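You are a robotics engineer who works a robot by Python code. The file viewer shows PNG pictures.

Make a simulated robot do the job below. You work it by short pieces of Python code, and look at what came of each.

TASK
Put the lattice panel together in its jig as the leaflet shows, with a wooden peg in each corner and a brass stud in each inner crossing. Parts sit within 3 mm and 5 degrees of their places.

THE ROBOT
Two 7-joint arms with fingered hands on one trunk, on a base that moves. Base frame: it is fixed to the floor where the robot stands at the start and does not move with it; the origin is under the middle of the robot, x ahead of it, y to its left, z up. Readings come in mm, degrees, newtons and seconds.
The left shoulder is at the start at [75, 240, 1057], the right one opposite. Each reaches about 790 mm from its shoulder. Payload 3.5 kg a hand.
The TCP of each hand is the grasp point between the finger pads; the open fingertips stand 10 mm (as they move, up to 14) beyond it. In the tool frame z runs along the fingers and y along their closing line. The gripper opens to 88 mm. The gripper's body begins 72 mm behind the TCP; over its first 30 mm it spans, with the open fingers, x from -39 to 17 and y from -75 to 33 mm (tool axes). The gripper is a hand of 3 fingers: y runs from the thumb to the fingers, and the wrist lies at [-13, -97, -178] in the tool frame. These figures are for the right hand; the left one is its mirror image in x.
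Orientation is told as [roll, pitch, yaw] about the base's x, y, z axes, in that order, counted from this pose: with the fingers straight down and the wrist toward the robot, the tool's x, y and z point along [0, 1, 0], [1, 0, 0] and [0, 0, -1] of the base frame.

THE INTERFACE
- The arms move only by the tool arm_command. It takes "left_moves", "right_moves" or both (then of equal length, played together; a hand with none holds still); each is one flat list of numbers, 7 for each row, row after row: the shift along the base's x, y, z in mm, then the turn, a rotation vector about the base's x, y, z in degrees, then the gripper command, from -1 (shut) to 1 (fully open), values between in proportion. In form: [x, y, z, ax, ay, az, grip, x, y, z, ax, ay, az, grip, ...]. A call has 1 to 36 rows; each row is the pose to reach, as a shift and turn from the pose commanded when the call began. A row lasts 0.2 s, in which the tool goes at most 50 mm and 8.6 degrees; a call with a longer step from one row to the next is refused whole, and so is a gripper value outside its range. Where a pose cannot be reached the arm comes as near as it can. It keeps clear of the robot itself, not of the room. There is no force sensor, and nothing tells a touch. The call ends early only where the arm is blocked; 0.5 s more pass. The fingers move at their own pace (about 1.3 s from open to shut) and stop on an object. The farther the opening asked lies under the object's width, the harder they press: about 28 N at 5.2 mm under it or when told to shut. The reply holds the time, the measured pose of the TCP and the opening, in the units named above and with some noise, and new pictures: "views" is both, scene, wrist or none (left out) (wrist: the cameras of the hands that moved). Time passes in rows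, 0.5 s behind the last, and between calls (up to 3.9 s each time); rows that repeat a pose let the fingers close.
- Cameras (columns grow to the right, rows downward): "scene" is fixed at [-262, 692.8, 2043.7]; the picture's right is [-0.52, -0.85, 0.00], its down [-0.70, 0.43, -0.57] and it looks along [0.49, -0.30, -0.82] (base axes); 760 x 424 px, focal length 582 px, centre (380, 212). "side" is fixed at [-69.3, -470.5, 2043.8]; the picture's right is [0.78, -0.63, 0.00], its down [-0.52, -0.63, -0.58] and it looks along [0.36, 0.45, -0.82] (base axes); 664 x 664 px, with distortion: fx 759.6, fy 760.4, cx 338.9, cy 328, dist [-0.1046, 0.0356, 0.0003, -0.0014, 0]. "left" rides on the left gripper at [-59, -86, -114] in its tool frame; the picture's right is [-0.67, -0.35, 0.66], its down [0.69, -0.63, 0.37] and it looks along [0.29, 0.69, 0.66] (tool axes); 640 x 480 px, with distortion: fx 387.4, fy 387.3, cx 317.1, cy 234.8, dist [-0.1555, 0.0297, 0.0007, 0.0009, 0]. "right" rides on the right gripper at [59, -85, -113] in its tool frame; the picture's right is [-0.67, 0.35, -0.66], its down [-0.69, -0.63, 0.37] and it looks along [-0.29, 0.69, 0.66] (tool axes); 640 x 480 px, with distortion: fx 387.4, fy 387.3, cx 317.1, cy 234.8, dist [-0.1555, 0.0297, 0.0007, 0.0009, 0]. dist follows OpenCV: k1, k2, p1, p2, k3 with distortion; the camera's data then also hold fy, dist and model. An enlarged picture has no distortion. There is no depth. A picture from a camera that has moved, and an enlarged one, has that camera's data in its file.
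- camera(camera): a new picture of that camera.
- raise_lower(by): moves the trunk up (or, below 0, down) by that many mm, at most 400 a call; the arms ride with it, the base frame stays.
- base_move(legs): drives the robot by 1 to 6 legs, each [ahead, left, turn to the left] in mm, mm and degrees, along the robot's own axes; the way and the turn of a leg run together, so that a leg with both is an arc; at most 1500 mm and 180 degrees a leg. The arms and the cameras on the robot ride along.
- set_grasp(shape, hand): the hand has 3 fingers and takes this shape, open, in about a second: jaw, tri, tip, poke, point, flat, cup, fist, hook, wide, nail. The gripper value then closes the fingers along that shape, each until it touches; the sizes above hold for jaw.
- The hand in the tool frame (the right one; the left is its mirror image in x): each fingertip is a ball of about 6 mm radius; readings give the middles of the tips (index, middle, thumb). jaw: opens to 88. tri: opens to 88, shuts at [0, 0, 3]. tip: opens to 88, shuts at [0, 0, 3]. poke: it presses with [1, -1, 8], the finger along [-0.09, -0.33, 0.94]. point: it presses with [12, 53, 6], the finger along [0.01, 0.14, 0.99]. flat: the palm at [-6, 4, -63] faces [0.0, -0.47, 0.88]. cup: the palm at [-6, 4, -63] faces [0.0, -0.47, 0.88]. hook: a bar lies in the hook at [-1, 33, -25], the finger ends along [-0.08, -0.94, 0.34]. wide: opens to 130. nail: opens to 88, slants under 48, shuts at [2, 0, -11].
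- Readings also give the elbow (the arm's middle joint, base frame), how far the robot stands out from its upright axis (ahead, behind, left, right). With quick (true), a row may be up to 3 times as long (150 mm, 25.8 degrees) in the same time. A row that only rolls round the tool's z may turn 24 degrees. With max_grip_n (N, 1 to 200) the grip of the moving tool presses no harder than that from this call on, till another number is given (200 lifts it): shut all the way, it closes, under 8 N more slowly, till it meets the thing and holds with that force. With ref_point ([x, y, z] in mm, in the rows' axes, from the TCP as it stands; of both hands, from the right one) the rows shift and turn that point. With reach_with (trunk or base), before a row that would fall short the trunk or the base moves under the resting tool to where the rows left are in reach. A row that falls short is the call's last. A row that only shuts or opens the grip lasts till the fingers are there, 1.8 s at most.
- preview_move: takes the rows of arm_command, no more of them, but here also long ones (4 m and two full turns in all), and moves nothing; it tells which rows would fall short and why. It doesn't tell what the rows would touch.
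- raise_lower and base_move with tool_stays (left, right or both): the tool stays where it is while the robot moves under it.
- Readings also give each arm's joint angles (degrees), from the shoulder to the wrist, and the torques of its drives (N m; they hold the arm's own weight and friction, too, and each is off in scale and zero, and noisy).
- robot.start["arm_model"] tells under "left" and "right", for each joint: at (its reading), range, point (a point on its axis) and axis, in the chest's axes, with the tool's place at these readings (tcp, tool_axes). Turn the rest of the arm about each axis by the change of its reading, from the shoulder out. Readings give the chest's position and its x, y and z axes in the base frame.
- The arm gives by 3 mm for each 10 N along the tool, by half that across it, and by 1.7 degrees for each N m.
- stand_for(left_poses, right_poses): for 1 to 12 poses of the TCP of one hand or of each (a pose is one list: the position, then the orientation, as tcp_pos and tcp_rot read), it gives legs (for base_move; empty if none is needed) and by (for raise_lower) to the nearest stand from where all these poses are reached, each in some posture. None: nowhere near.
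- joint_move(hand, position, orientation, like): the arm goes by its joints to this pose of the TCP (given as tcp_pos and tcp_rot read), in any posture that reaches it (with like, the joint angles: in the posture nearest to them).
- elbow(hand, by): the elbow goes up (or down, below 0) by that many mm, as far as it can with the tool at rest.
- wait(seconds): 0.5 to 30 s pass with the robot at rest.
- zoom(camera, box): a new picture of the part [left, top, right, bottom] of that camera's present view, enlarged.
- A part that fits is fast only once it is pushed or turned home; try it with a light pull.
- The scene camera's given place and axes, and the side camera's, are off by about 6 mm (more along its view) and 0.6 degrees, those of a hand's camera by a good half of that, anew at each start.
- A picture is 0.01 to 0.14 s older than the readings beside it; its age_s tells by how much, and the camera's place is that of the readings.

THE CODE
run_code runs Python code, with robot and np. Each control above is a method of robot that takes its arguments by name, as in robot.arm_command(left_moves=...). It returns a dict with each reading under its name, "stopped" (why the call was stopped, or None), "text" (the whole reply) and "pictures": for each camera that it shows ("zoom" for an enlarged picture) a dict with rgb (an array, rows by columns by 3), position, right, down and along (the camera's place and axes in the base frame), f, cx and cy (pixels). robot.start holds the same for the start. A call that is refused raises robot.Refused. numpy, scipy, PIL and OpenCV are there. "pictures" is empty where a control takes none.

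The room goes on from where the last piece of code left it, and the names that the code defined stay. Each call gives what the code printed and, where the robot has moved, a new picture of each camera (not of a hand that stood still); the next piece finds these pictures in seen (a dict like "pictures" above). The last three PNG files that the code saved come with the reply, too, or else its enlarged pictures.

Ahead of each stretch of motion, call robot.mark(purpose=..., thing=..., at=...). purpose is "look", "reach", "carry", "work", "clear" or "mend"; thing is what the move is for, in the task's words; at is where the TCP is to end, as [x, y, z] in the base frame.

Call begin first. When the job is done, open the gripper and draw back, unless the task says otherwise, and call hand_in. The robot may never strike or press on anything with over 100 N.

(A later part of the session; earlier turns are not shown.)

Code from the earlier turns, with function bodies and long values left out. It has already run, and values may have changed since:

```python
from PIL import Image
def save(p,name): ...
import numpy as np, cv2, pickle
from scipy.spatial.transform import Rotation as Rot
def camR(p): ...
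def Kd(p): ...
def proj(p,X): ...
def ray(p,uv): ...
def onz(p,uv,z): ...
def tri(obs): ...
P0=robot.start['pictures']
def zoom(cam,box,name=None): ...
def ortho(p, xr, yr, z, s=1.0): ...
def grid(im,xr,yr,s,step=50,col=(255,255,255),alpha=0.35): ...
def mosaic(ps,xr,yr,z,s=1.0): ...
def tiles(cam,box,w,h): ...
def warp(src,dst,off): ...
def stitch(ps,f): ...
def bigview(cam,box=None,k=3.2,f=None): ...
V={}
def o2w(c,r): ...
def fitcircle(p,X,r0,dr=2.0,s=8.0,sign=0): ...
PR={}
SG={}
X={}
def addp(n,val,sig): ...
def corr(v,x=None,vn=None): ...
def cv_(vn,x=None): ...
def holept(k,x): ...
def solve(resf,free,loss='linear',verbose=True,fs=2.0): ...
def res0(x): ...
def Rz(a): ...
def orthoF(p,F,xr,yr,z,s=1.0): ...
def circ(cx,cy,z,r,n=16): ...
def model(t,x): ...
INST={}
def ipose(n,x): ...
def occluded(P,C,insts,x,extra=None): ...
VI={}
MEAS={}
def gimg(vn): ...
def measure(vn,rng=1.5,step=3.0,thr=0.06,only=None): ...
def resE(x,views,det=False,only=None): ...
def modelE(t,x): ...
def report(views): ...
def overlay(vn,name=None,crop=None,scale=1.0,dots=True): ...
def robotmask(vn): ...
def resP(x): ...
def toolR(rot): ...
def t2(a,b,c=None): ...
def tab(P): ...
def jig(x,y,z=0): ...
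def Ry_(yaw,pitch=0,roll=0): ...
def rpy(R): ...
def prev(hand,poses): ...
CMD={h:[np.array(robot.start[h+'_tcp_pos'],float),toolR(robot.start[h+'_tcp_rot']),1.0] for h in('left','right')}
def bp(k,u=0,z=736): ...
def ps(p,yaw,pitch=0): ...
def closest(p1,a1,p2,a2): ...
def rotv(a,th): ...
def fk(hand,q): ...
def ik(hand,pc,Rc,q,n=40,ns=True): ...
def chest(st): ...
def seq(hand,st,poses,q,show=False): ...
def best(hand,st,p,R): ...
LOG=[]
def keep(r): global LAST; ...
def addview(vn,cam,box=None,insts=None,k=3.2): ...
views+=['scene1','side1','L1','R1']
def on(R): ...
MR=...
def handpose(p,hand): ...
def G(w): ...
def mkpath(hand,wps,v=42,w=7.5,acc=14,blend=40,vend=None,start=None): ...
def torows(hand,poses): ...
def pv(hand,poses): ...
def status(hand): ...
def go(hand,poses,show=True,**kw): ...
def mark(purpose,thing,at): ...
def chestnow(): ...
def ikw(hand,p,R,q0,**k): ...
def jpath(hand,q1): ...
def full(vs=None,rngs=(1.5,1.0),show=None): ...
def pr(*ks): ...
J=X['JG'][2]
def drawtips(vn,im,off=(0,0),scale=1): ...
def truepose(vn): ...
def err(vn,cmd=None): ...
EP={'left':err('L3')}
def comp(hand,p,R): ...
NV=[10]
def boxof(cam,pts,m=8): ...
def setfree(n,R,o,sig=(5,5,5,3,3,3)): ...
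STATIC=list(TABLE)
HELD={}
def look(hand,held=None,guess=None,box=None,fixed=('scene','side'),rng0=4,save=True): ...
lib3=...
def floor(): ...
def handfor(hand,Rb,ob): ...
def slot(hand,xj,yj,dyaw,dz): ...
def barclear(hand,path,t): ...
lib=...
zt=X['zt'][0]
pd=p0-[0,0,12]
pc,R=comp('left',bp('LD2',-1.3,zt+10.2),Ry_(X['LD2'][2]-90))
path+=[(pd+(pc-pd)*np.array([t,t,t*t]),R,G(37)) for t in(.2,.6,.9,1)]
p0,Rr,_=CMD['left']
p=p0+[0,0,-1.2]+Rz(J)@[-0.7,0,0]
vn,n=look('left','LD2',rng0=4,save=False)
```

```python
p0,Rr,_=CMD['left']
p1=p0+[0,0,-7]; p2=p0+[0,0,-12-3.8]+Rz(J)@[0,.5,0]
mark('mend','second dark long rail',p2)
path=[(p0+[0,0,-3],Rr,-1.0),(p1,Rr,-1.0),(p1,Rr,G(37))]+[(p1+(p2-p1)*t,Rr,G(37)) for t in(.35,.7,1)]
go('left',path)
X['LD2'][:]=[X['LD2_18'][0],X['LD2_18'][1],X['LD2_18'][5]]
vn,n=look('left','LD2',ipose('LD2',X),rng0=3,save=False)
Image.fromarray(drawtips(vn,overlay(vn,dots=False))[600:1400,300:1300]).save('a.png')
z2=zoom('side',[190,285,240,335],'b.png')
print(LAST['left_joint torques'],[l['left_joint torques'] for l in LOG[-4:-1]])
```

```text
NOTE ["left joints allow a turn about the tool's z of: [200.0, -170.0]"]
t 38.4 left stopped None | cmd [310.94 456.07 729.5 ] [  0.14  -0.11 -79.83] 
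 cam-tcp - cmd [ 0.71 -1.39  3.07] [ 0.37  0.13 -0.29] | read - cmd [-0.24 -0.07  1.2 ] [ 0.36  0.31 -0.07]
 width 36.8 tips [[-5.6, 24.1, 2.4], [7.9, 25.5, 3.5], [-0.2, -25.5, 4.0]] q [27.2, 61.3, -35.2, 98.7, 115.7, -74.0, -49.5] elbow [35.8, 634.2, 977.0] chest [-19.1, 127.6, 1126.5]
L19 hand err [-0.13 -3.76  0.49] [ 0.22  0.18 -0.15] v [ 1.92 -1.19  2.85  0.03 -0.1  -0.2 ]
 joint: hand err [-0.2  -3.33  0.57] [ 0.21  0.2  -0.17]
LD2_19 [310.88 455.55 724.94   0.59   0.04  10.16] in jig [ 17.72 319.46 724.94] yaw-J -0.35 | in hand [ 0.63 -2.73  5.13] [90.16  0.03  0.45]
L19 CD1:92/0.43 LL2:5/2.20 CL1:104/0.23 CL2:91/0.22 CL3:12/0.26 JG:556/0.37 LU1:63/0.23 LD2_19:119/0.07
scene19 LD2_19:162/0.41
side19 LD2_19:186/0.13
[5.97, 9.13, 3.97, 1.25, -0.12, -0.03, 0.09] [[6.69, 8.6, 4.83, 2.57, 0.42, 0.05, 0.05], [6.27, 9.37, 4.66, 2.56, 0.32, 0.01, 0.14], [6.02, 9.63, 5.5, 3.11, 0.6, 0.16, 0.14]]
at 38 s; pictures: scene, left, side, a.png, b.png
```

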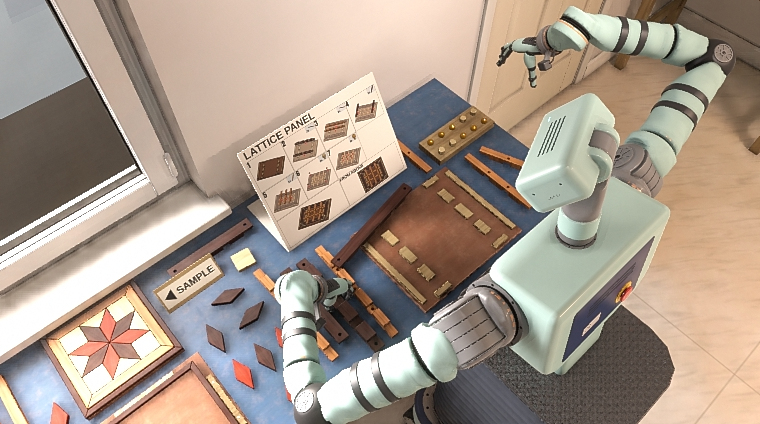

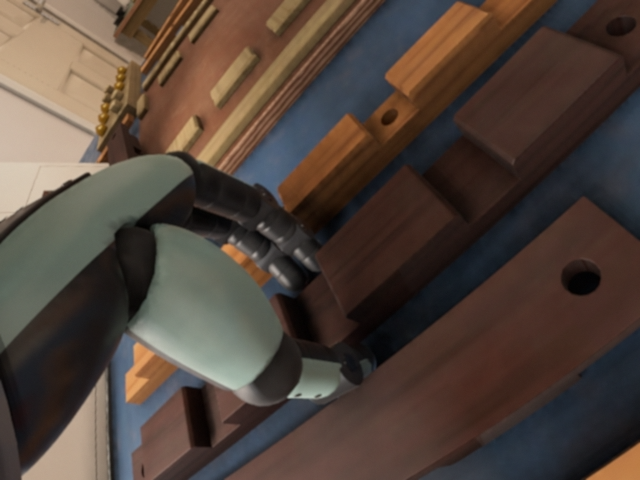

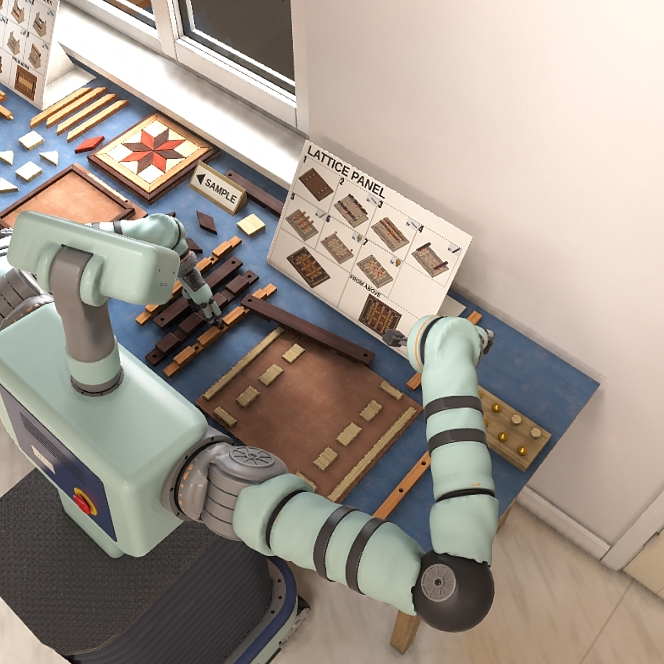

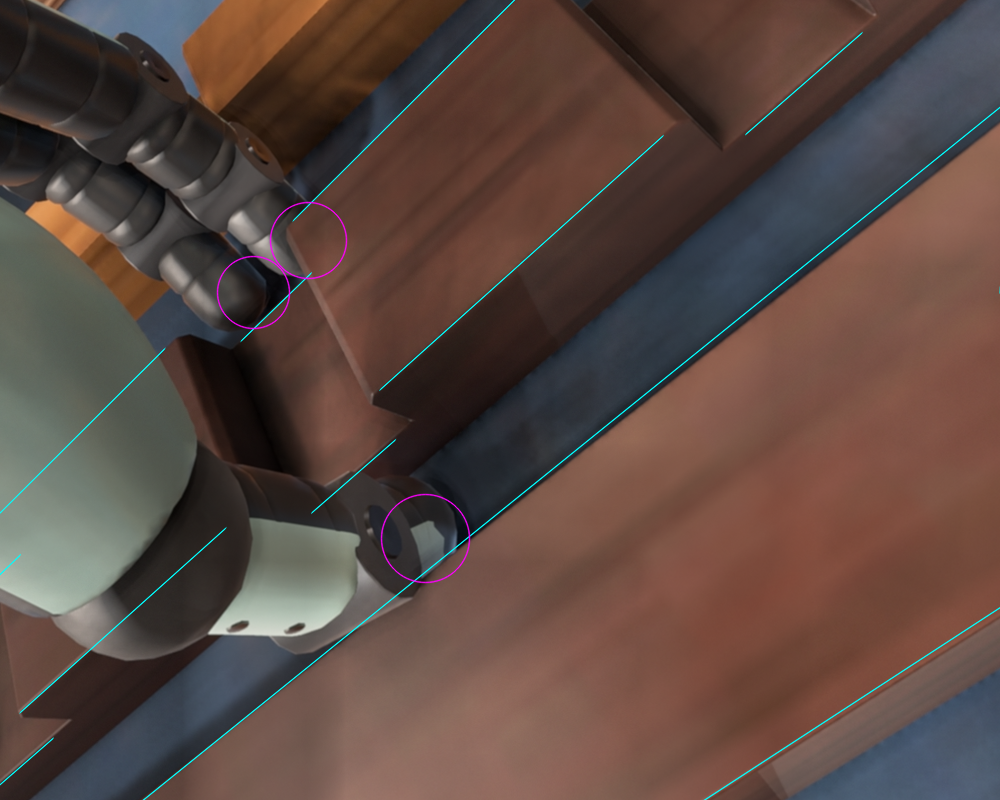

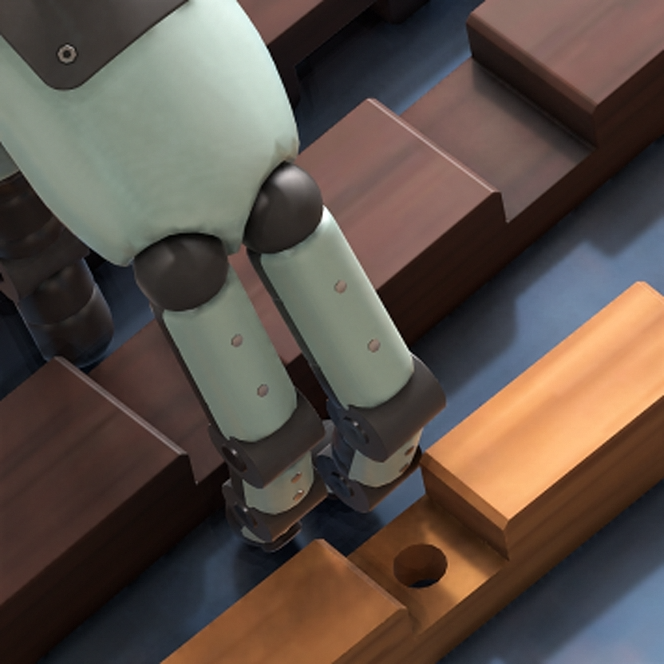

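```python
def rescan(names,extra=(),rngs=(4,2,1,.7),others=None):
    NV[0]+=1; k=NV[0]; vs=[]
    pts=np.vstack([modelE(INST[n][0],X).reshape(-1,3)@ipose(n,X)[0].T+ipose(n,X)[1] for n in names])
    for cam in('scene','side'):
        f=cam+str(k); addview(f,cam,boxof(cam,pts),list(dict.fromkeys(STATIC+list(names))),k=4); vs.append(f)
    old={n:X[n].copy() for n in names}
    for n in names: PR[n]=X[n].copy()
    for rng in rngs:
        for v in vs: measure(v,rng,only=names)
        solve(lambda x:resE(x,vs,only=names),list(names),'cauchy',False,fs=2*max(1,rng))
    for n in names: print(n,X[n],'moved',X[n]-old[n],'jig',tab(ipose(n,X)[1]))
    report(vs); return vs
# keep the first poses for the calibration views
for k in('LL1','CD1','LD2','LL2'):
    INST[k+'o']=INST[k]; addp(k+'o',X[k].copy() if k!='LD2' else [312.5,453.2,9.75],[100,100,20])
    for v in views:
        VI[v]=[k+'o' if n==k else n for n in VI[v]]
        if k in MEAS[v]: MEAS[v][k+'o']=MEAS[v].pop(k)
STATIC.append('LL1')
vs=rescan(['LL1','CD1','LD2'])
vn='L19'; VI[vn]=STATIC+['LD2']
for rng in(2.5,1.2,.8):
    MEAS.pop(vn); measure(vn,rng); solve(lambda x:resE(x,[vn]),['v_'+vn],'cauchy',False)
print(err(vn),truepose(vn)[0][2]-zt); report([vn])
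```

```text
LL1 [322.52 403.24   8.26] moved [ 0.01 -2.22 -0.57] jig [ 19.62 265.89 724.34]
CD1 [336.57 511.54   9.4 ] moved [-0.17  0.87 -0.69] jig [ 53.18 369.82 724.34]
LD2 [311.04 455.7   10.15] moved [-0.82  0.01  0.23] jig [ 17.9  319.57 724.34]
scene20 CD1:84/0.07 LL1:197/0.08 LD2:155/0.06
side20 CD1:161/0.06 LL1:199/0.07 LD2:186/0.06
(array([-0.4 , -1.92,  1.23]), array([ 0.25,  0.26, -0.26])) 6.389657581273923
L19 CD1:92/0.05 LL2:4/0.05 CL1:106/0.20 CL2:93/0.20 CL3:12/0.29 JG:559/0.36 LU1:64/0.06 LL1:133/0.07 LD2:134/0.04
at 38 s; pictures: 398_zoom.png, 399_zoom.png, 400_zoom.png
```

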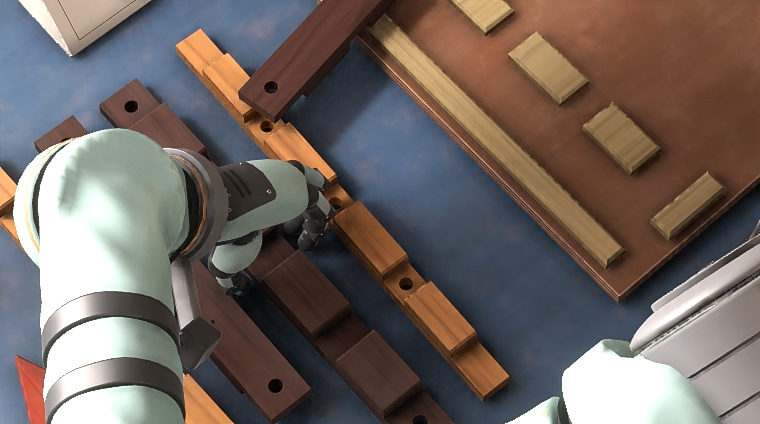

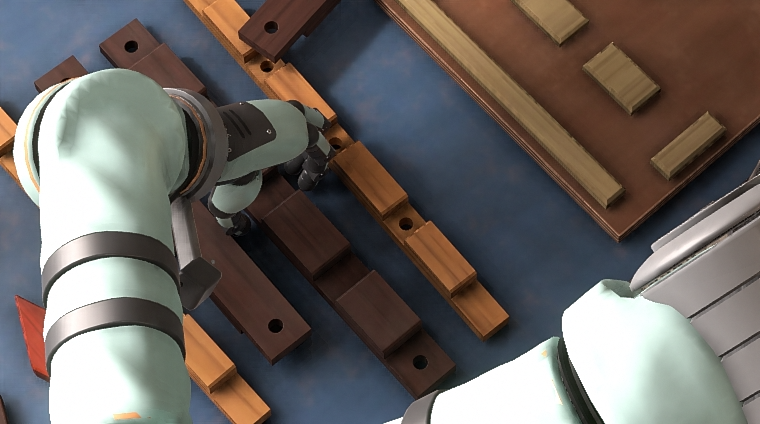

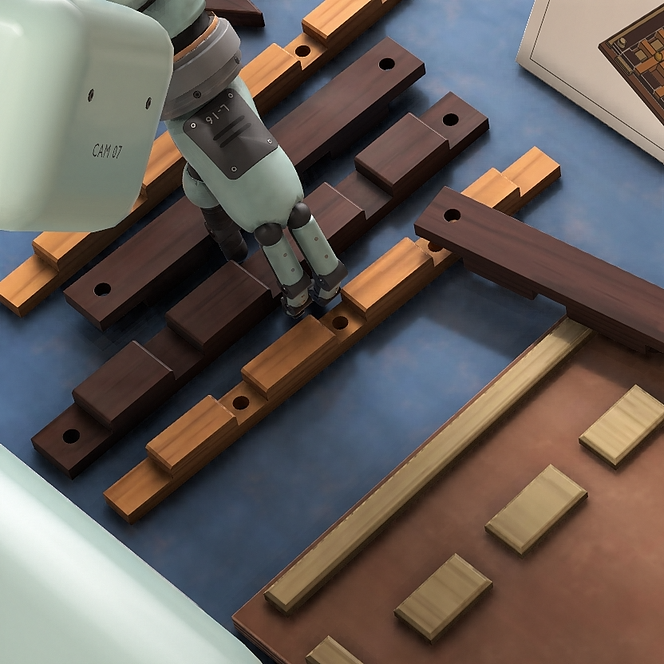

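```python
dz=-2.8
X['zt']=X['zt']+dz; X['zp']=X['zp']+dz; PR['zt']=X['zt'].copy(); SG['zt'][:]=.3
for c in('scene','side'): X['cam_'+c][:3]+=camR(P0[c])@[0,0,dz]
for h in('left','right'): X['cam_'+h][:3]+=MR[h][:,2]*(-dz)
for n,(t,lev) in INST.items():
    if lev=='free': X[n][2]+=dz; PR[n][2]+=dz
zt=X['zt'][0]; print(zt,err('L19')); report(['L19','scene20'])
p0,Rr,_=CMD['left']
p=p0+[0,0,1.2]+Rz(J)@[-0.6,1.0,0]
go('left',[(p,Rr,G(37)),(p,Rr,-1.0)],max_grip_n=9)
mark('carry','second dark long rail',slot('left',-105,0,90,0)[0])
go('left',[(p+[0,0,d],Rr,-1.0) for d in(2,7,12)])
g=ipose('LD2',X)
vn,n=look('left','LD2',(g[0],g[1]+[0,0,11.5]),rng0=4,save=False)
Image.fromarray(drawtips(vn,overlay(vn,dots=False))[600:1400,300:1300]).save('a.png')
```

```text
721.5407730633331 (array([-0.4 , -1.92,  1.23]), array([ 0.25,  0.26, -0.26]))
L19 CD1:92/0.07 LL2:4/0.07 CL1:106/0.20 CL2:93/0.20 CL3:12/0.28 JG:559/0.35 LU1:64/0.05 LL1:133/0.06 LD2:134/0.05
scene20 CD1:84/0.07 LL1:197/0.08 LD2:155/0.06
NOTE ["left joints allow a turn about the tool's z of: [200.0, -170.0]"]
t 39.8 left stopped None | cmd [310.17 456.95 730.7 ] [  0.14  -0.11 -79.83] 
 cam-tcp - cmd [ 0.79 -0.75  0.09] [ 0.25  0.15 -0.16] | read - cmd [0.13 0.25 1.2 ] [ 0.26  0.29 -0.07]
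 width 26.0 tips [[-4.5, 19.5, 2.8], [8.5, 18.8, 3.5], [0.1, -19.6, 1.3]] q [26.9, 61.5, -35.1, 98.9, 116.0, -73.9, -49.7] elbow [37.4, 632.9, 977.4] chest [-20.3, 128.6, 1126.9]
NOTE ["left joints allow a turn about the tool's z of: [200.0, -170.0]"]
t 40.7 left stopped None | cmd [310.17 456.95 742.7 ] [  0.14  -0.11 -79.83] 
 cam-tcp - cmd [-0.74 -0.85 -0.2 ] [ 0.22  0.1  -0.19] | read - cmd [ 0.43  0.85 -1.3 ] [ 0.28  0.2  -0.07]
 width 25.6 tips [[-4.6, 17.2, 3.3], [10.2, 19.2, 2.5], [0.1, -19.6, 1.3]] q [27.3, 62.9, -34.7, 100.7, 116.8, -74.2, -48.1] elbow [34.6, 639.9, 986.7] chest [-20.3, 128.5, 1126.9]
L21 hand err [-0.56 -2.97 -1.8 ] [ 0.21  0.14 -0.17] v [ 0.37 -0.88  2.47  0.    0.01 -0.05]
 joint: hand err [-0.63 -2.89 -1.72] [ 0.21  0.15 -0.17]
LD2_21 [311.12 456.58 732.29   0.7   -0.03  10.48] in jig [ 18.14 320.42 732.29] yaw-J -0.03 | in hand [ 1.99 -2.2   8.7 ] [90.48  0.    0.57]
L21 CD1:94/0.21 LL2:7/1.53 CL1:113/0.23 CL2:99/0.22 CL3:21/0.20 JG:563/0.34 LU1:68/0.24 LL1:136/0.13 LD2_21:126/0.06
scene21 LD2_21:158/0.10
side21 LD2_21:183/0.12
at 41 s; pictures: scene, left, side, a.png
```

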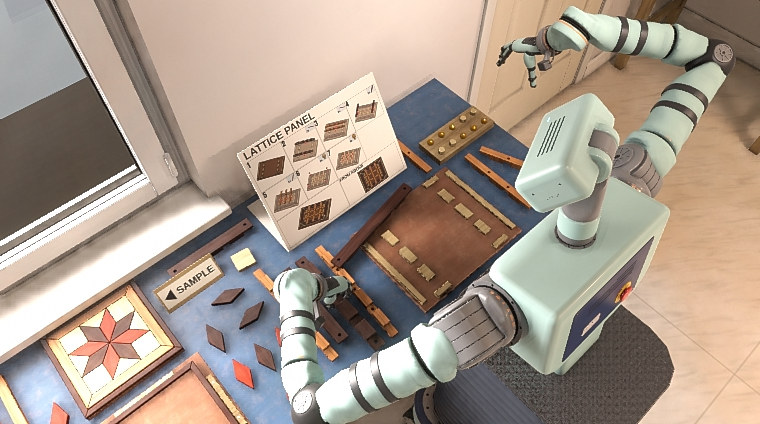

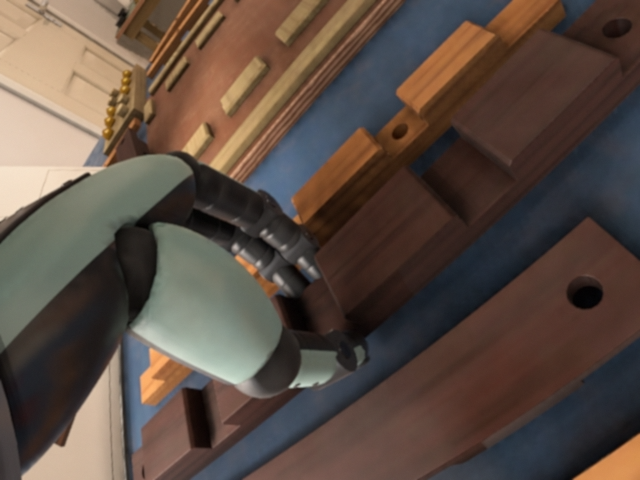

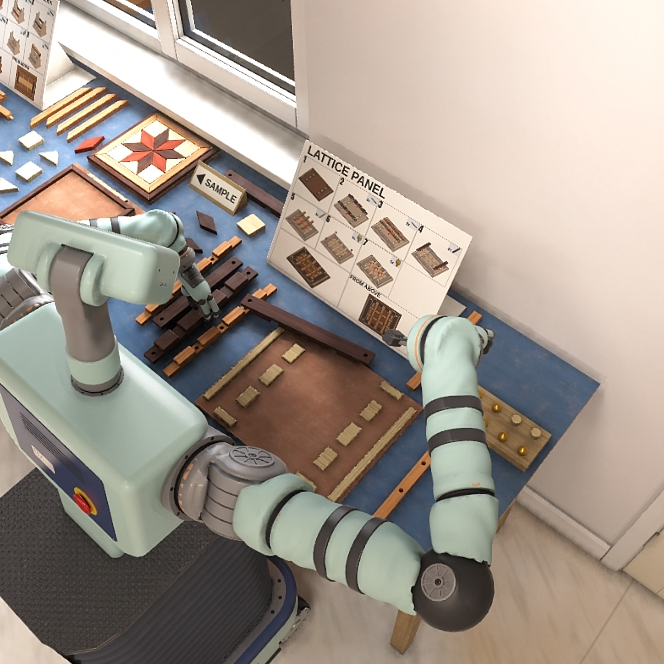

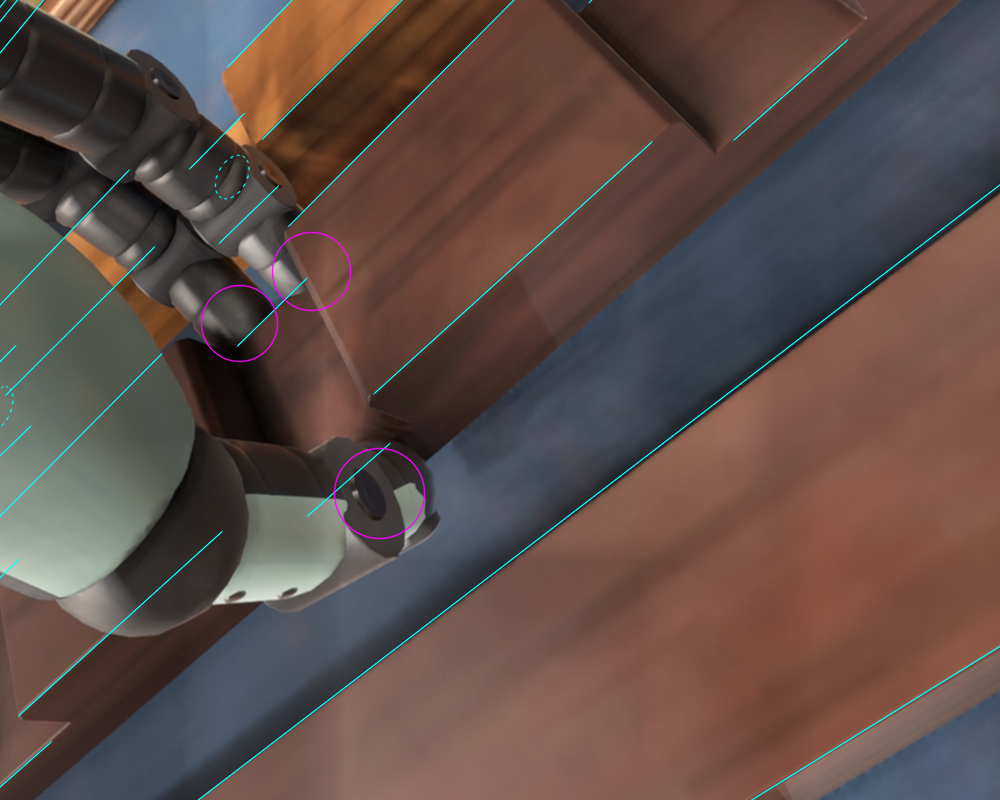

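```python
lib4=r'''
def initv(vn,hand):
    c=V[vn]['cmd']; e,w=EP.get(hand,(np.zeros(3),np.zeros(3))); pc,Rc=handpose(V[vn],hand)
    d=(c[0]+e-pc)
    if np.linalg.norm(d)<5: X['v_'+vn][:3]=camR(V[vn])@d*.7
def fitview(vn,only,rngs=(3,2,1.2,.8)):
    for rng in rngs:
        measure(vn,rng,only=only); solve(lambda x:resE(x,[vn],only=only),['v_'+vn],'cauchy',False,fs=2*max(1,rng))
'''
exec(lib4)
lib3=lib3.replace("""    for rng in(2.5,1.2,.8):
        measure(vn,rng,only=STATIC); solve(lambda x:resE(x,[vn],only=STATIC),['v_'+vn],'cauchy',False)
""","""    initv(vn,hand)
    if held and guess0 is None: p,R=truepose(vn); setfree(n,R@Rb,p+R@ob)
    fitview(vn,STATIC)
""").replace("    n=None\n","    n=None; guess0=guess\n")
exec(lib3)
Kk=np.array(model('JG',X)[1])
for v in('L2','L3','L12','L13','L21','R1','side1','scene1'):
    m=MEAS[v]['JG']; r=resE(X,[v],True)[(v,'JG')]; k=Kk[m['i']]
    # outward sign
    c=cv_(v); R,o=ipose('JG',X); Ew=modelE('JG',X)@R.T+o; P=Ew[m['i'],0]+m['t'][:,None]*(Ew[m['i'],1]-Ew[m['i'],0])
    nl=np.array([[-1,0,0],[1,0,0],[0,-1,0],[0,1,0]])[[int(a[1]) for a in k]]@R.T
    sg=np.sign(((proj(c,P+nl*.1)-proj(c,P))*m['n']).sum(1)); near=((c['position']-P)*nl).sum(1)>0
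    s=''
    for kind in 'stb':
        for nn in(True,False):
            q=np.array([a[0]==kind for a in k])&(near==nn)
            if q.sum()>5: s+=' %s%s n=%d %.2f/%.2f'%(kind,'N' if nn else 'F',q.sum(),np.median(-r[q]*sg[q]),np.median(np.abs(r[q])))
    print(v,s)
```

```text
L2  sN n=302 -0.09/0.27 sF n=180 0.13/0.19 tF n=153 -0.21/0.44 bN n=265 0.18/0.29
L3  sN n=99 -0.06/0.18 sF n=7 0.10/0.10 tF n=59 0.13/0.18 bN n=86 -0.11/0.13
L12  sN n=26 -0.26/0.47 sF n=29 0.15/0.27 bN n=20 0.07/0.07
L13  sN n=216 0.04/0.32 sF n=36 -0.02/0.22 tF n=193 0.26/0.49 bN n=186 0.17/0.26
L21  sN n=190 -0.05/0.26 sF n=12 -0.29/0.29 tF n=192 0.12/0.50 bN n=169 0.28/0.28
R1  sN n=65 0.04/0.08 sF n=60 0.05/0.07 bN n=14 -0.28/0.28
side1  sN n=317 -0.08/0.19 sF n=337 0.04/0.18 bN n=75 0.24/0.25
scene1  sN n=318 -0.09/0.20 sF n=310 -0.31/0.36 bN n=109 0.17/0.21
at 41 s; pictures: none, as the robot has not moved
```

```python
lib=lib.replace("*(1.5 if INST[n][0]=='JG' else 1)","*(2.0 if INST[n][0]=='JG' else 1)*np.array([1.8 if Kk[a][0]=='t' else 1 for a in idx[j]])"); exec(lib)
EP['left']=(np.array([-.4,-1.7,-.3]),np.array([.25,.2,-.25]))
g=ipose('LD2_21',X)
vn,n=look('left','LD2',g,rng0=2,save=False)
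def carry(hand,p1,R1,lift,mid=None,v=34,w=6.5,acc=7):
    p0,Rr,_=CMD[hand]; zc=p0[2]+lift
    wps=[(np.r_[p0[:2],zc],Rr,-1,22)]
    if mid is not None: wps.append((np.r_[mid[0][:2],zc],mid[1],-1,80))
    wps+=[(np.r_[p1[:2],zc],R1,-1,22),(p1,R1,-1)]
    return mkpath(hand,wps,v=v,w=w,acc=acc)
p1,R1=slot('left',-105,0,90,17)
path=carry('left',p1,R1,52,(jig(-15,160),Ry_(J-38)))
print(len(path),pv('left',path)); barclear('left',path,'LD')
```

```text
L22 hand err [-0.57 -2.99 -1.83] [ 0.21  0.13 -0.16] v [ 0.42 -0.91  2.51 -0.01  0.   -0.05]
 joint: hand err [-0.63 -2.93 -1.75] [ 0.21  0.14 -0.16]
LD2_22 [311.11 456.58 732.29   0.72  -0.03  10.48] in jig [ 18.13 320.43 732.29] yaw-J -0.02 | in hand [ 1.99 -2.23  8.66] [90.47  0.01  0.59]
L22 CD1:94/0.20 LL2:5/1.53 CL1:113/0.23 CL2:99/0.22 CL3:21/0.19 JG:562/0.33 LU1:68/0.25 LL1:137/0.13 LD2_22:126/0.05
scene22 LD2_22:160/0.10
side22 LD2_22:183/0.12
21 every row is in reach
[ 17. 321. 748.] x -136.0 174.0 y 308.0 338.0 z 739.0
[ 17. 321. 760.] x -136.0 174.0 y 308.0 338.0 z 750.0
[ 17. 321. 778.] x -136.0 174.0 y 307.0 338.0 z 769.0
[ 15. 310. 794.] x -138.0 172.0 y 288.0 337.0 z 785.0
[ 11. 292. 795.] x -142.0 168.0 y 254.0 335.0 z 786.0
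[  8. 273. 795.] x -144.0 162.0 y 219.0 332.0 z 786.0
[  4. 254. 795.] x -144.0 154.0 y 185.0 328.0 z 786.0
[ -0. 234. 795.] x -143.0 144.0 y 151.0 324.0 z 786.0
[ -4. 215. 795.] x -140.0 132.0 y 118.0 318.0 z 786.0
[ -8. 196. 795.] x -135.0 119.0 y 86.0 311.0 z 786.0
[-14. 175. 795.] x -131.0 102.0 y 54.0 301.0 z 786.0
[-23. 153. 795.] x -128.0 81.0 y 22.0 289.0 z 786.0
[-33. 129. 795.] x -125.0 57.0 y -9.0 273.0 z 786.0
[-46. 104. 795.] x -124.0 30.0 y -41.0 254.0 z 786.0
[-60.  77. 795.] x -123.0 0.0 y -72.0 232.0 z 786.0
[-75.  51. 795.] x -122.0 -30.0 y -102.0 208.0 z 786.0
[-88.  26. 795.] x -120.0 -59.0 y -127.0 184.0 z 786.0
[-98.   7. 791.] x -119.0 -81.0 y -146.0 165.0 z 782.0
[-102.    1.  776.] x -119.0 -88.0 y -152.0 158.0 z 767.0
[-102.    1.  766.] x -119.0 -88.0 y -152.0 158.0 z 756.0
[-102.    1.  762.] x -119.0 -88.0 y -152.0 158.0 z 752.0
at 41 s; pictures: scene, side, 433_zoom.png, 434_zoom.png, 435_zoom.png
```

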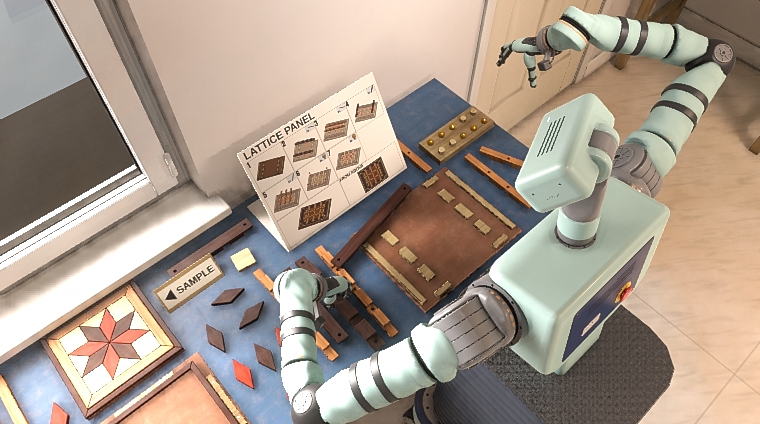

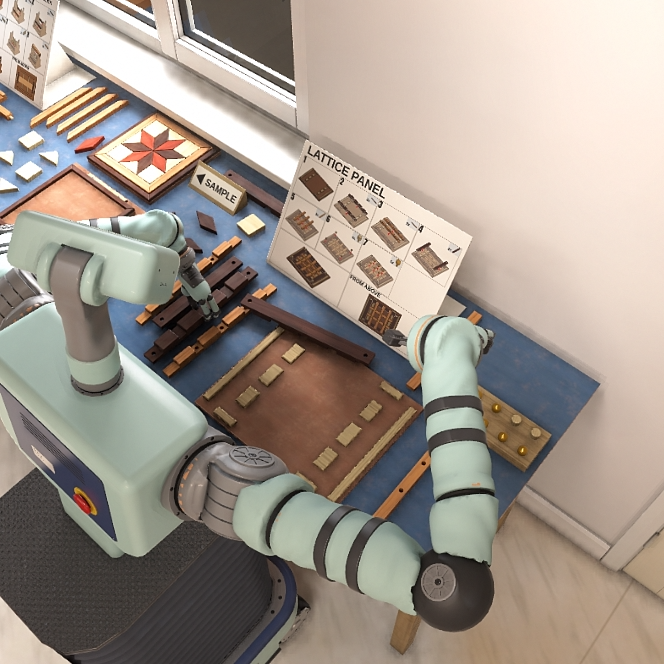

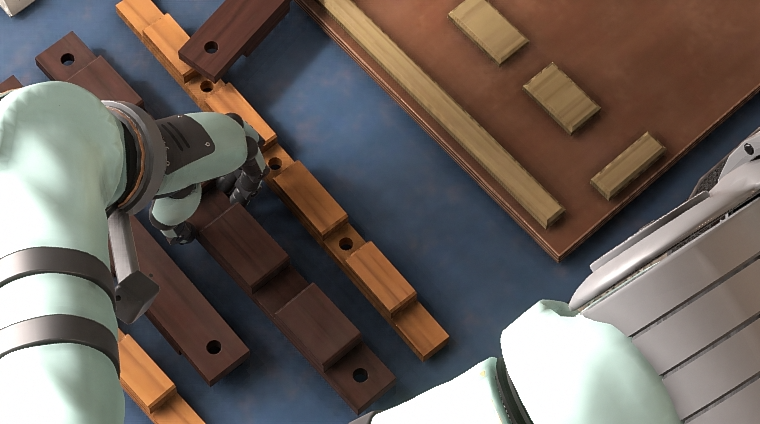

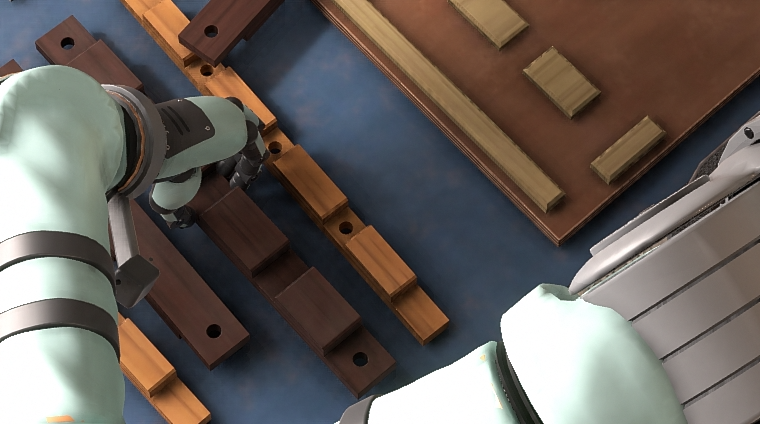

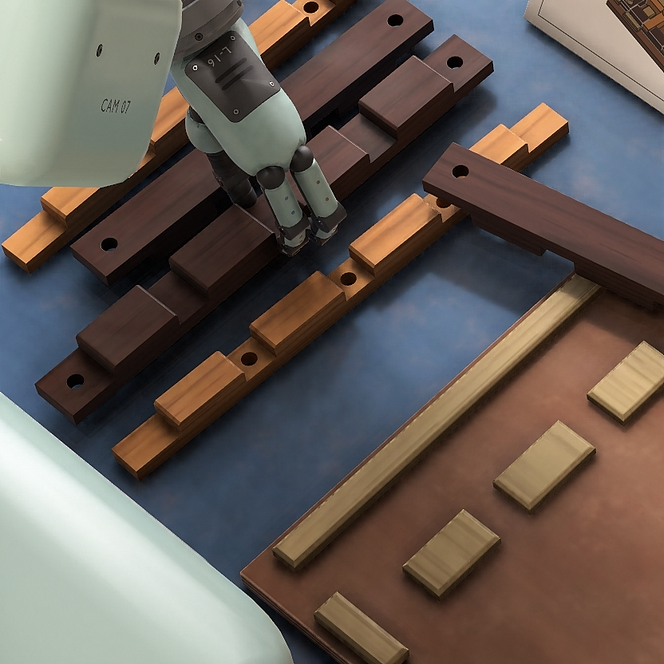

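```python
HELD['left']=(HELD['left'][0],np.array([1.9,-1.0,9.3])); EP['left']=(np.array([-.4,-1.2,-.4]),np.array([.15,.1,-.1]))
p1,R1=slot('left',-105,0,90,18)
path=carry('left',p1,R1,48,(jig(-15,160),Ry_(J-38)))
go('left',path)
vn,n=look('left','LD2',rng0=4)
```

```text
NOTE ["left joints allow a turn about the tool's z of: [350.0, -10.0]"]
t 45.1 left stopped None | cmd [250.09 118.56 761.81] [-0.15 -0.67 10.14] 
 cam-tcp - cmd [-0.28 -2.25  0.15] [-0.07  0.01 -0.01] | read - cmd [-0.89 -0.96 -0.11] [ 0.05 -0.03 -0.14]
 width 25.8 tips [[-4.6, 17.2, 3.3], [10.2, 19.2, 2.5], [0.1, -19.6, 1.3]] q [18.2, 0.0, -66.4, 116.6, 19.1, -131.9, 108.9] elbow [34.4, 349.8, 824.9] chest [-20.4, 127.2, 1128.0]
L23 hand err [-0.16 -2.31  0.29] [-0.01  0.06  0.1 ] v [ 0.07 -0.49  0.01 -0.12 -0.06 -0.02]
 joint: hand err [-0.08 -2.23  0.34] [-0.03  0.08  0.09]
LD2_23 [248.28 118.26 751.91  -0.12  -0.66 100.15] in jig [-105.34   -0.77  751.91] yaw-J 89.64 | in hand [ 2.23 -1.46 10.22] [89.92 -0.82  0.47]
L23 JG:311/0.22 LU1:118/0.16 LD2_23:134/0.05
scene23 LD2_23:140/0.13
side23 LD2_23:142/0.19
at 45 s; pictures: scene, left, side, a.png, b.png, c.png
```

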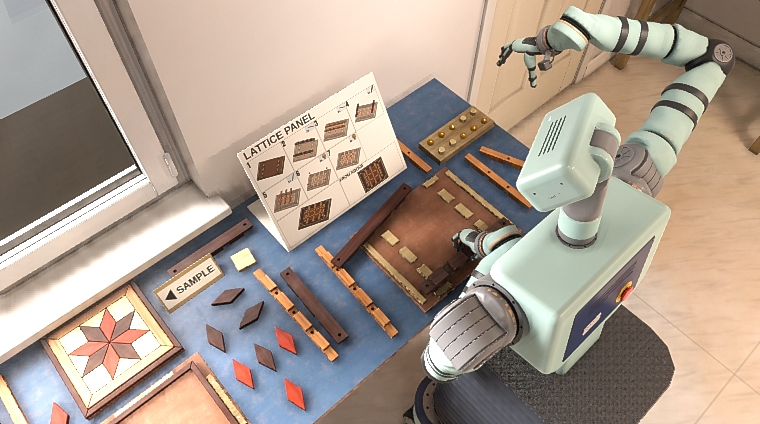

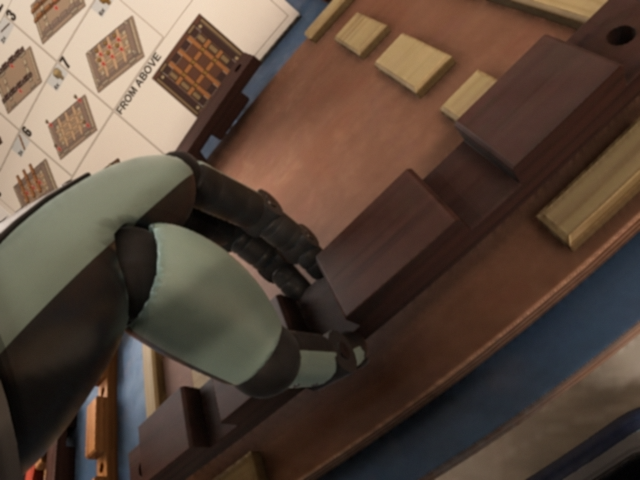

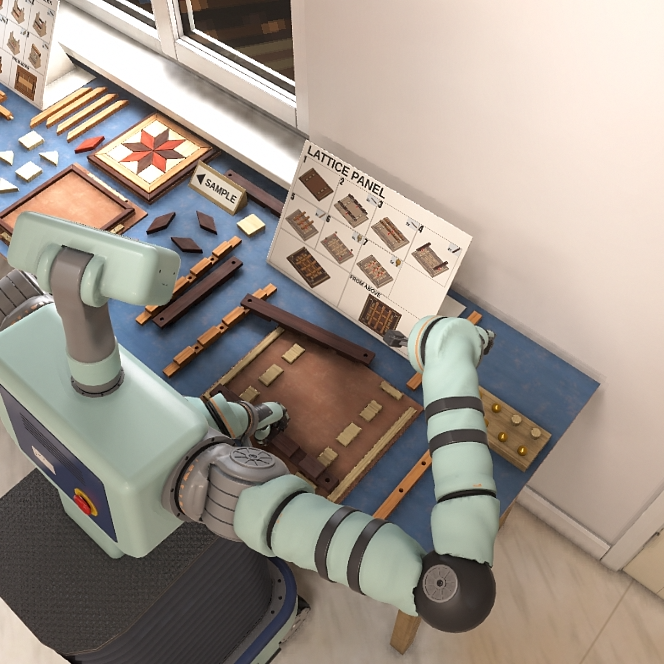

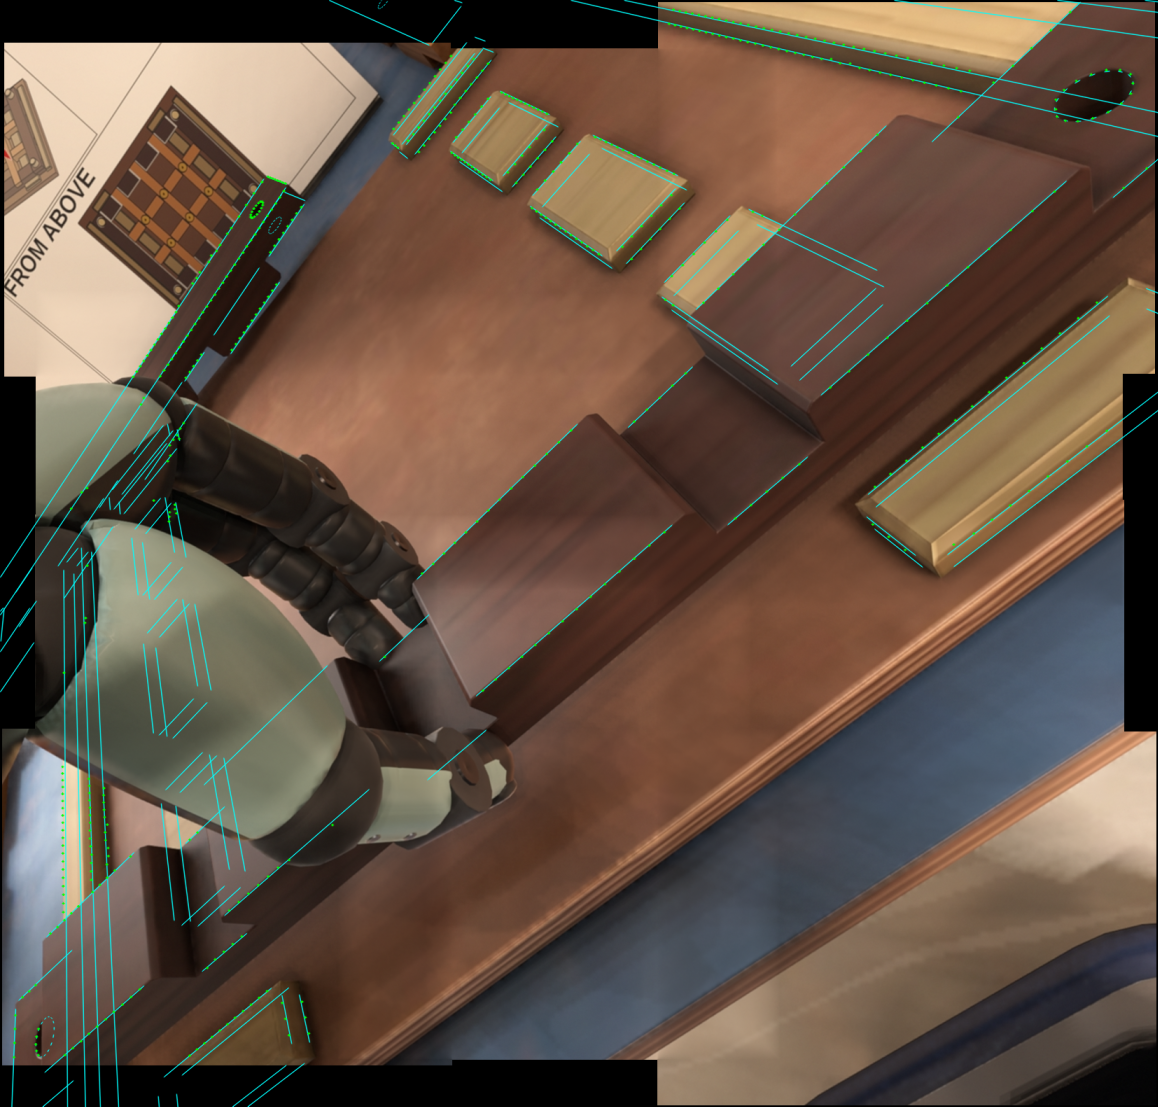

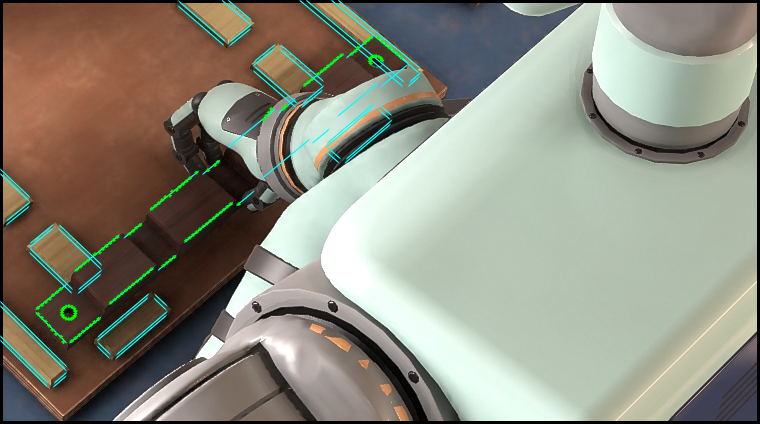

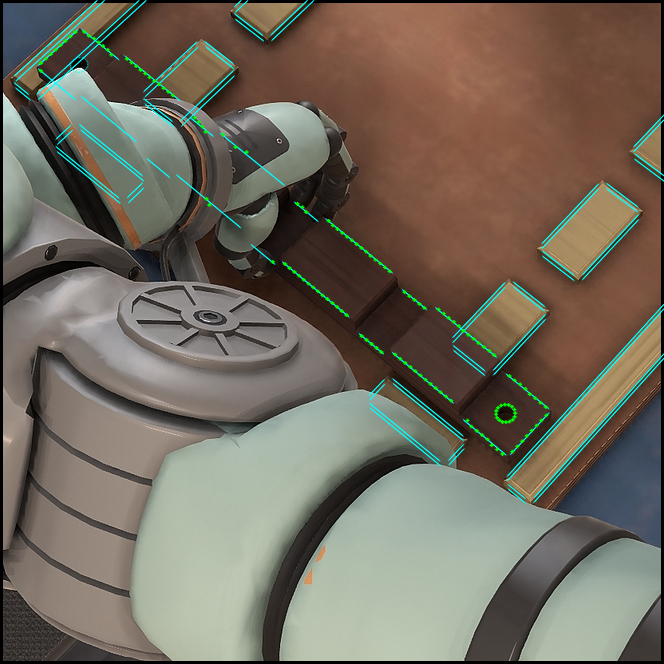

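```python
def lower(hand,xj,yj,dyaw,over=0.5,steps=(.3,.55,.75,.9,1)):
    p0,Rr,g=CMD[hand]; p1,R1=slot(hand,xj,yj,dyaw,-over); path=[]
    w=Rot.from_matrix(R1@Rr.T).as_rotvec()
    for i,t in enumerate(steps):
        s=min(1,(i+1)/1.5)
        path.append((np.r_[p0[:2]+(p1-p0)[:2]*s,p0[2]+(p1-p0)[2]*t],Rot.from_rotvec(w*s).as_matrix()@Rr,g))
    return path
go('left',lower('left',-105,0,90,steps=(.15,.35,.55,.75,.92,1)))
vn,n=look('left','LD2',rng0=3,save=False); print(floor())
overlay(vn,'a.png',scale=.6,dots=False);
```

```text
NOTE ["left joints allow a turn about the tool's z of: [350.0, -10.0]"]
t 46.5 left stopped None | cmd [250.29 119.51 743.52] [-0.8  -0.55 10.5 ] 
 cam-tcp - cmd [ 0.79 -2.02  0.15] [ 0.03 -0.01  0.16] | read - cmd [ 0.21 -0.11  0.28] [-0.01  0.05  0.  ]
 width 25.9 tips [[-4.6, 17.2, 3.3], [10.2, 19.2, 2.5], [-0.1, -19.8, 1.8]] q [18.8, 2.2, -67.4, 114.6, 17.8, -127.4, 110.0] elbow [35.6, 364.8, 824.3] chest [-20.4, 127.2, 1128.0]
L24 hand err [ 0.4  -1.55  0.46] [-0.04  0.1   0.16] v [-0.76  0.28 -0.22 -0.06  0.11  0.  ]
 joint: hand err [ 0.24 -1.61  0.52] [-0.04  0.1   0.19]
LD2_24 [248.68 119.57 733.88  -0.04   0.1  100.44] in jig [-104.71    0.45  733.88] yaw-J 89.93 | in hand [ 2.13 -1.6  10.11] [89.75 -0.72  0.41]
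L24 JG:239/0.26 LU1:119/0.12 LD2_24:131/0.05
scene24 LD2_24:154/0.13
side24 LD2_24:140/0.17
734.0980475068249
at 46 s; pictures: scene, left, side, a.png
```

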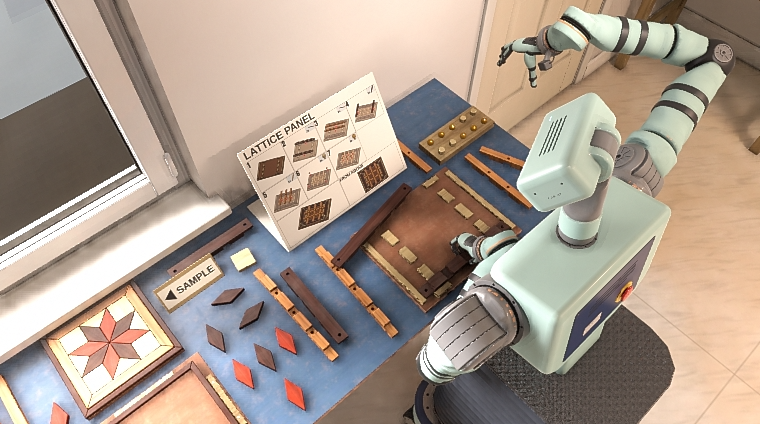

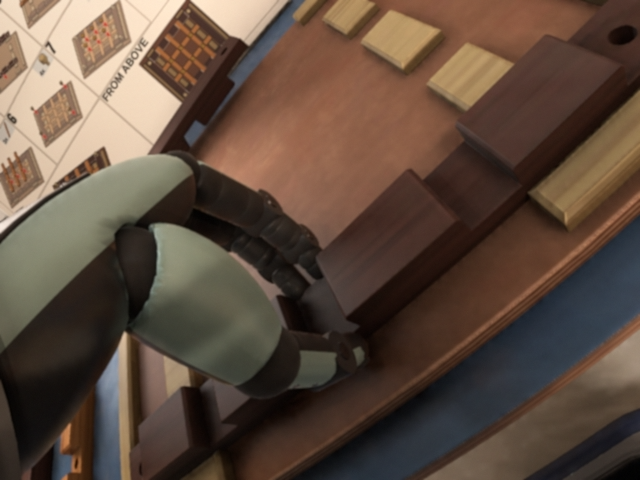

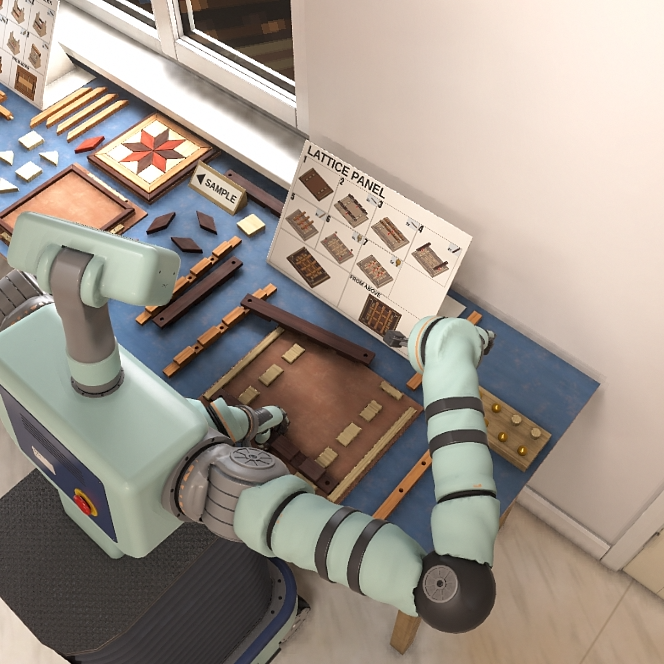

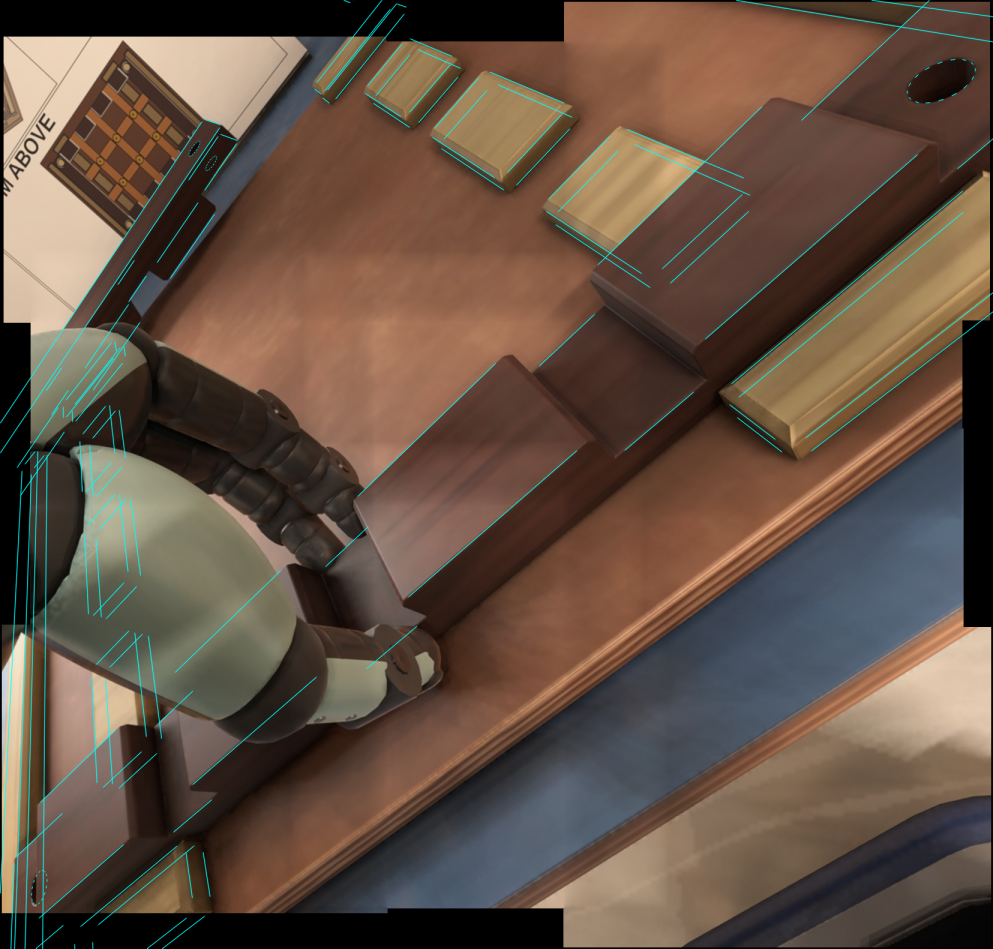

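```python
U=X['LU1']; yu=U[5]-90; pu=np.array([U[0],U[1],U[2]-3.5])
print(U,yu)
p0,Rr,_=CMD['left']
b0=[(p0+[0,0,45],Rr,0),(pu+[0,0,40],Ry_(yu),0),(pu,Ry_(yu),0),(pu+[0,0,30],Ry_(yu),0)]
print((Ry_(0,63)@[-13,-97,-178]).round(),(Ry_(0,63)@[0,0,1]))
for xj in(-10,10,55):
  for pit in(55,63,70):
    print(xj,pit,pv('left',b0+[(jig(xj,0,785),Ry_(J,pit/2),0),(jig(xj,0,775),Ry_(J,pit),0),(jig(xj,0,757),Ry_(J,pit),0)]))
q=np.array(LAST['left_joint angles'])
for nm,p,R in [('up',p0+[0,0,45],Rr),('pick',pu,Ry_(yu)),('mid',jig(10,0,785),Ry_(J,30)),('end',jig(10,0,757),Ry_(J,63))]:
    q,e,el=ikw('left',p,R,q,n=60); print(nm,q.round(),round(e,1),el.round())
```

```text
[ 450.41  273.86  761.49 -179.8    -0.07  111.32] 21.3230652275287
[115. -13. 167.] [-0.89  0.   -0.45]
-10 55 every row is in reach
-10 63 every row is in reach
-10 70 every row is in reach
10 55 every row is in reach
10 63 every row is in reach
10 70 every row is in reach
55 55 every row is in reach
55 63 every row is in reach
55 70 left hand would fall short: row 6, 7 (row 6: the arm is stretched; short by 2.0 mm and 5.0 degrees; the last pose is in reach with the trunk moved by -100.0 mm; with reach_with the robot looks for a place from which the rows are in reach)
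up [  11.   -6.  -62.  119.   10. -129.   96.] 0.0 [  0. 318. 826.]
pick [  45.   21.  -49.   97.   41. -109.  105.] 0.0 [166. 464. 902.]
mid [  78.   19.  -77.   91.   94. -101.  119.] 0.0 [ 271.  423. 1027.]
end [  74.    6.  -69.   49.  123. -113.   92.] 0.0 [263. 357. 997.]
at 46 s; pictures: scene, side
```

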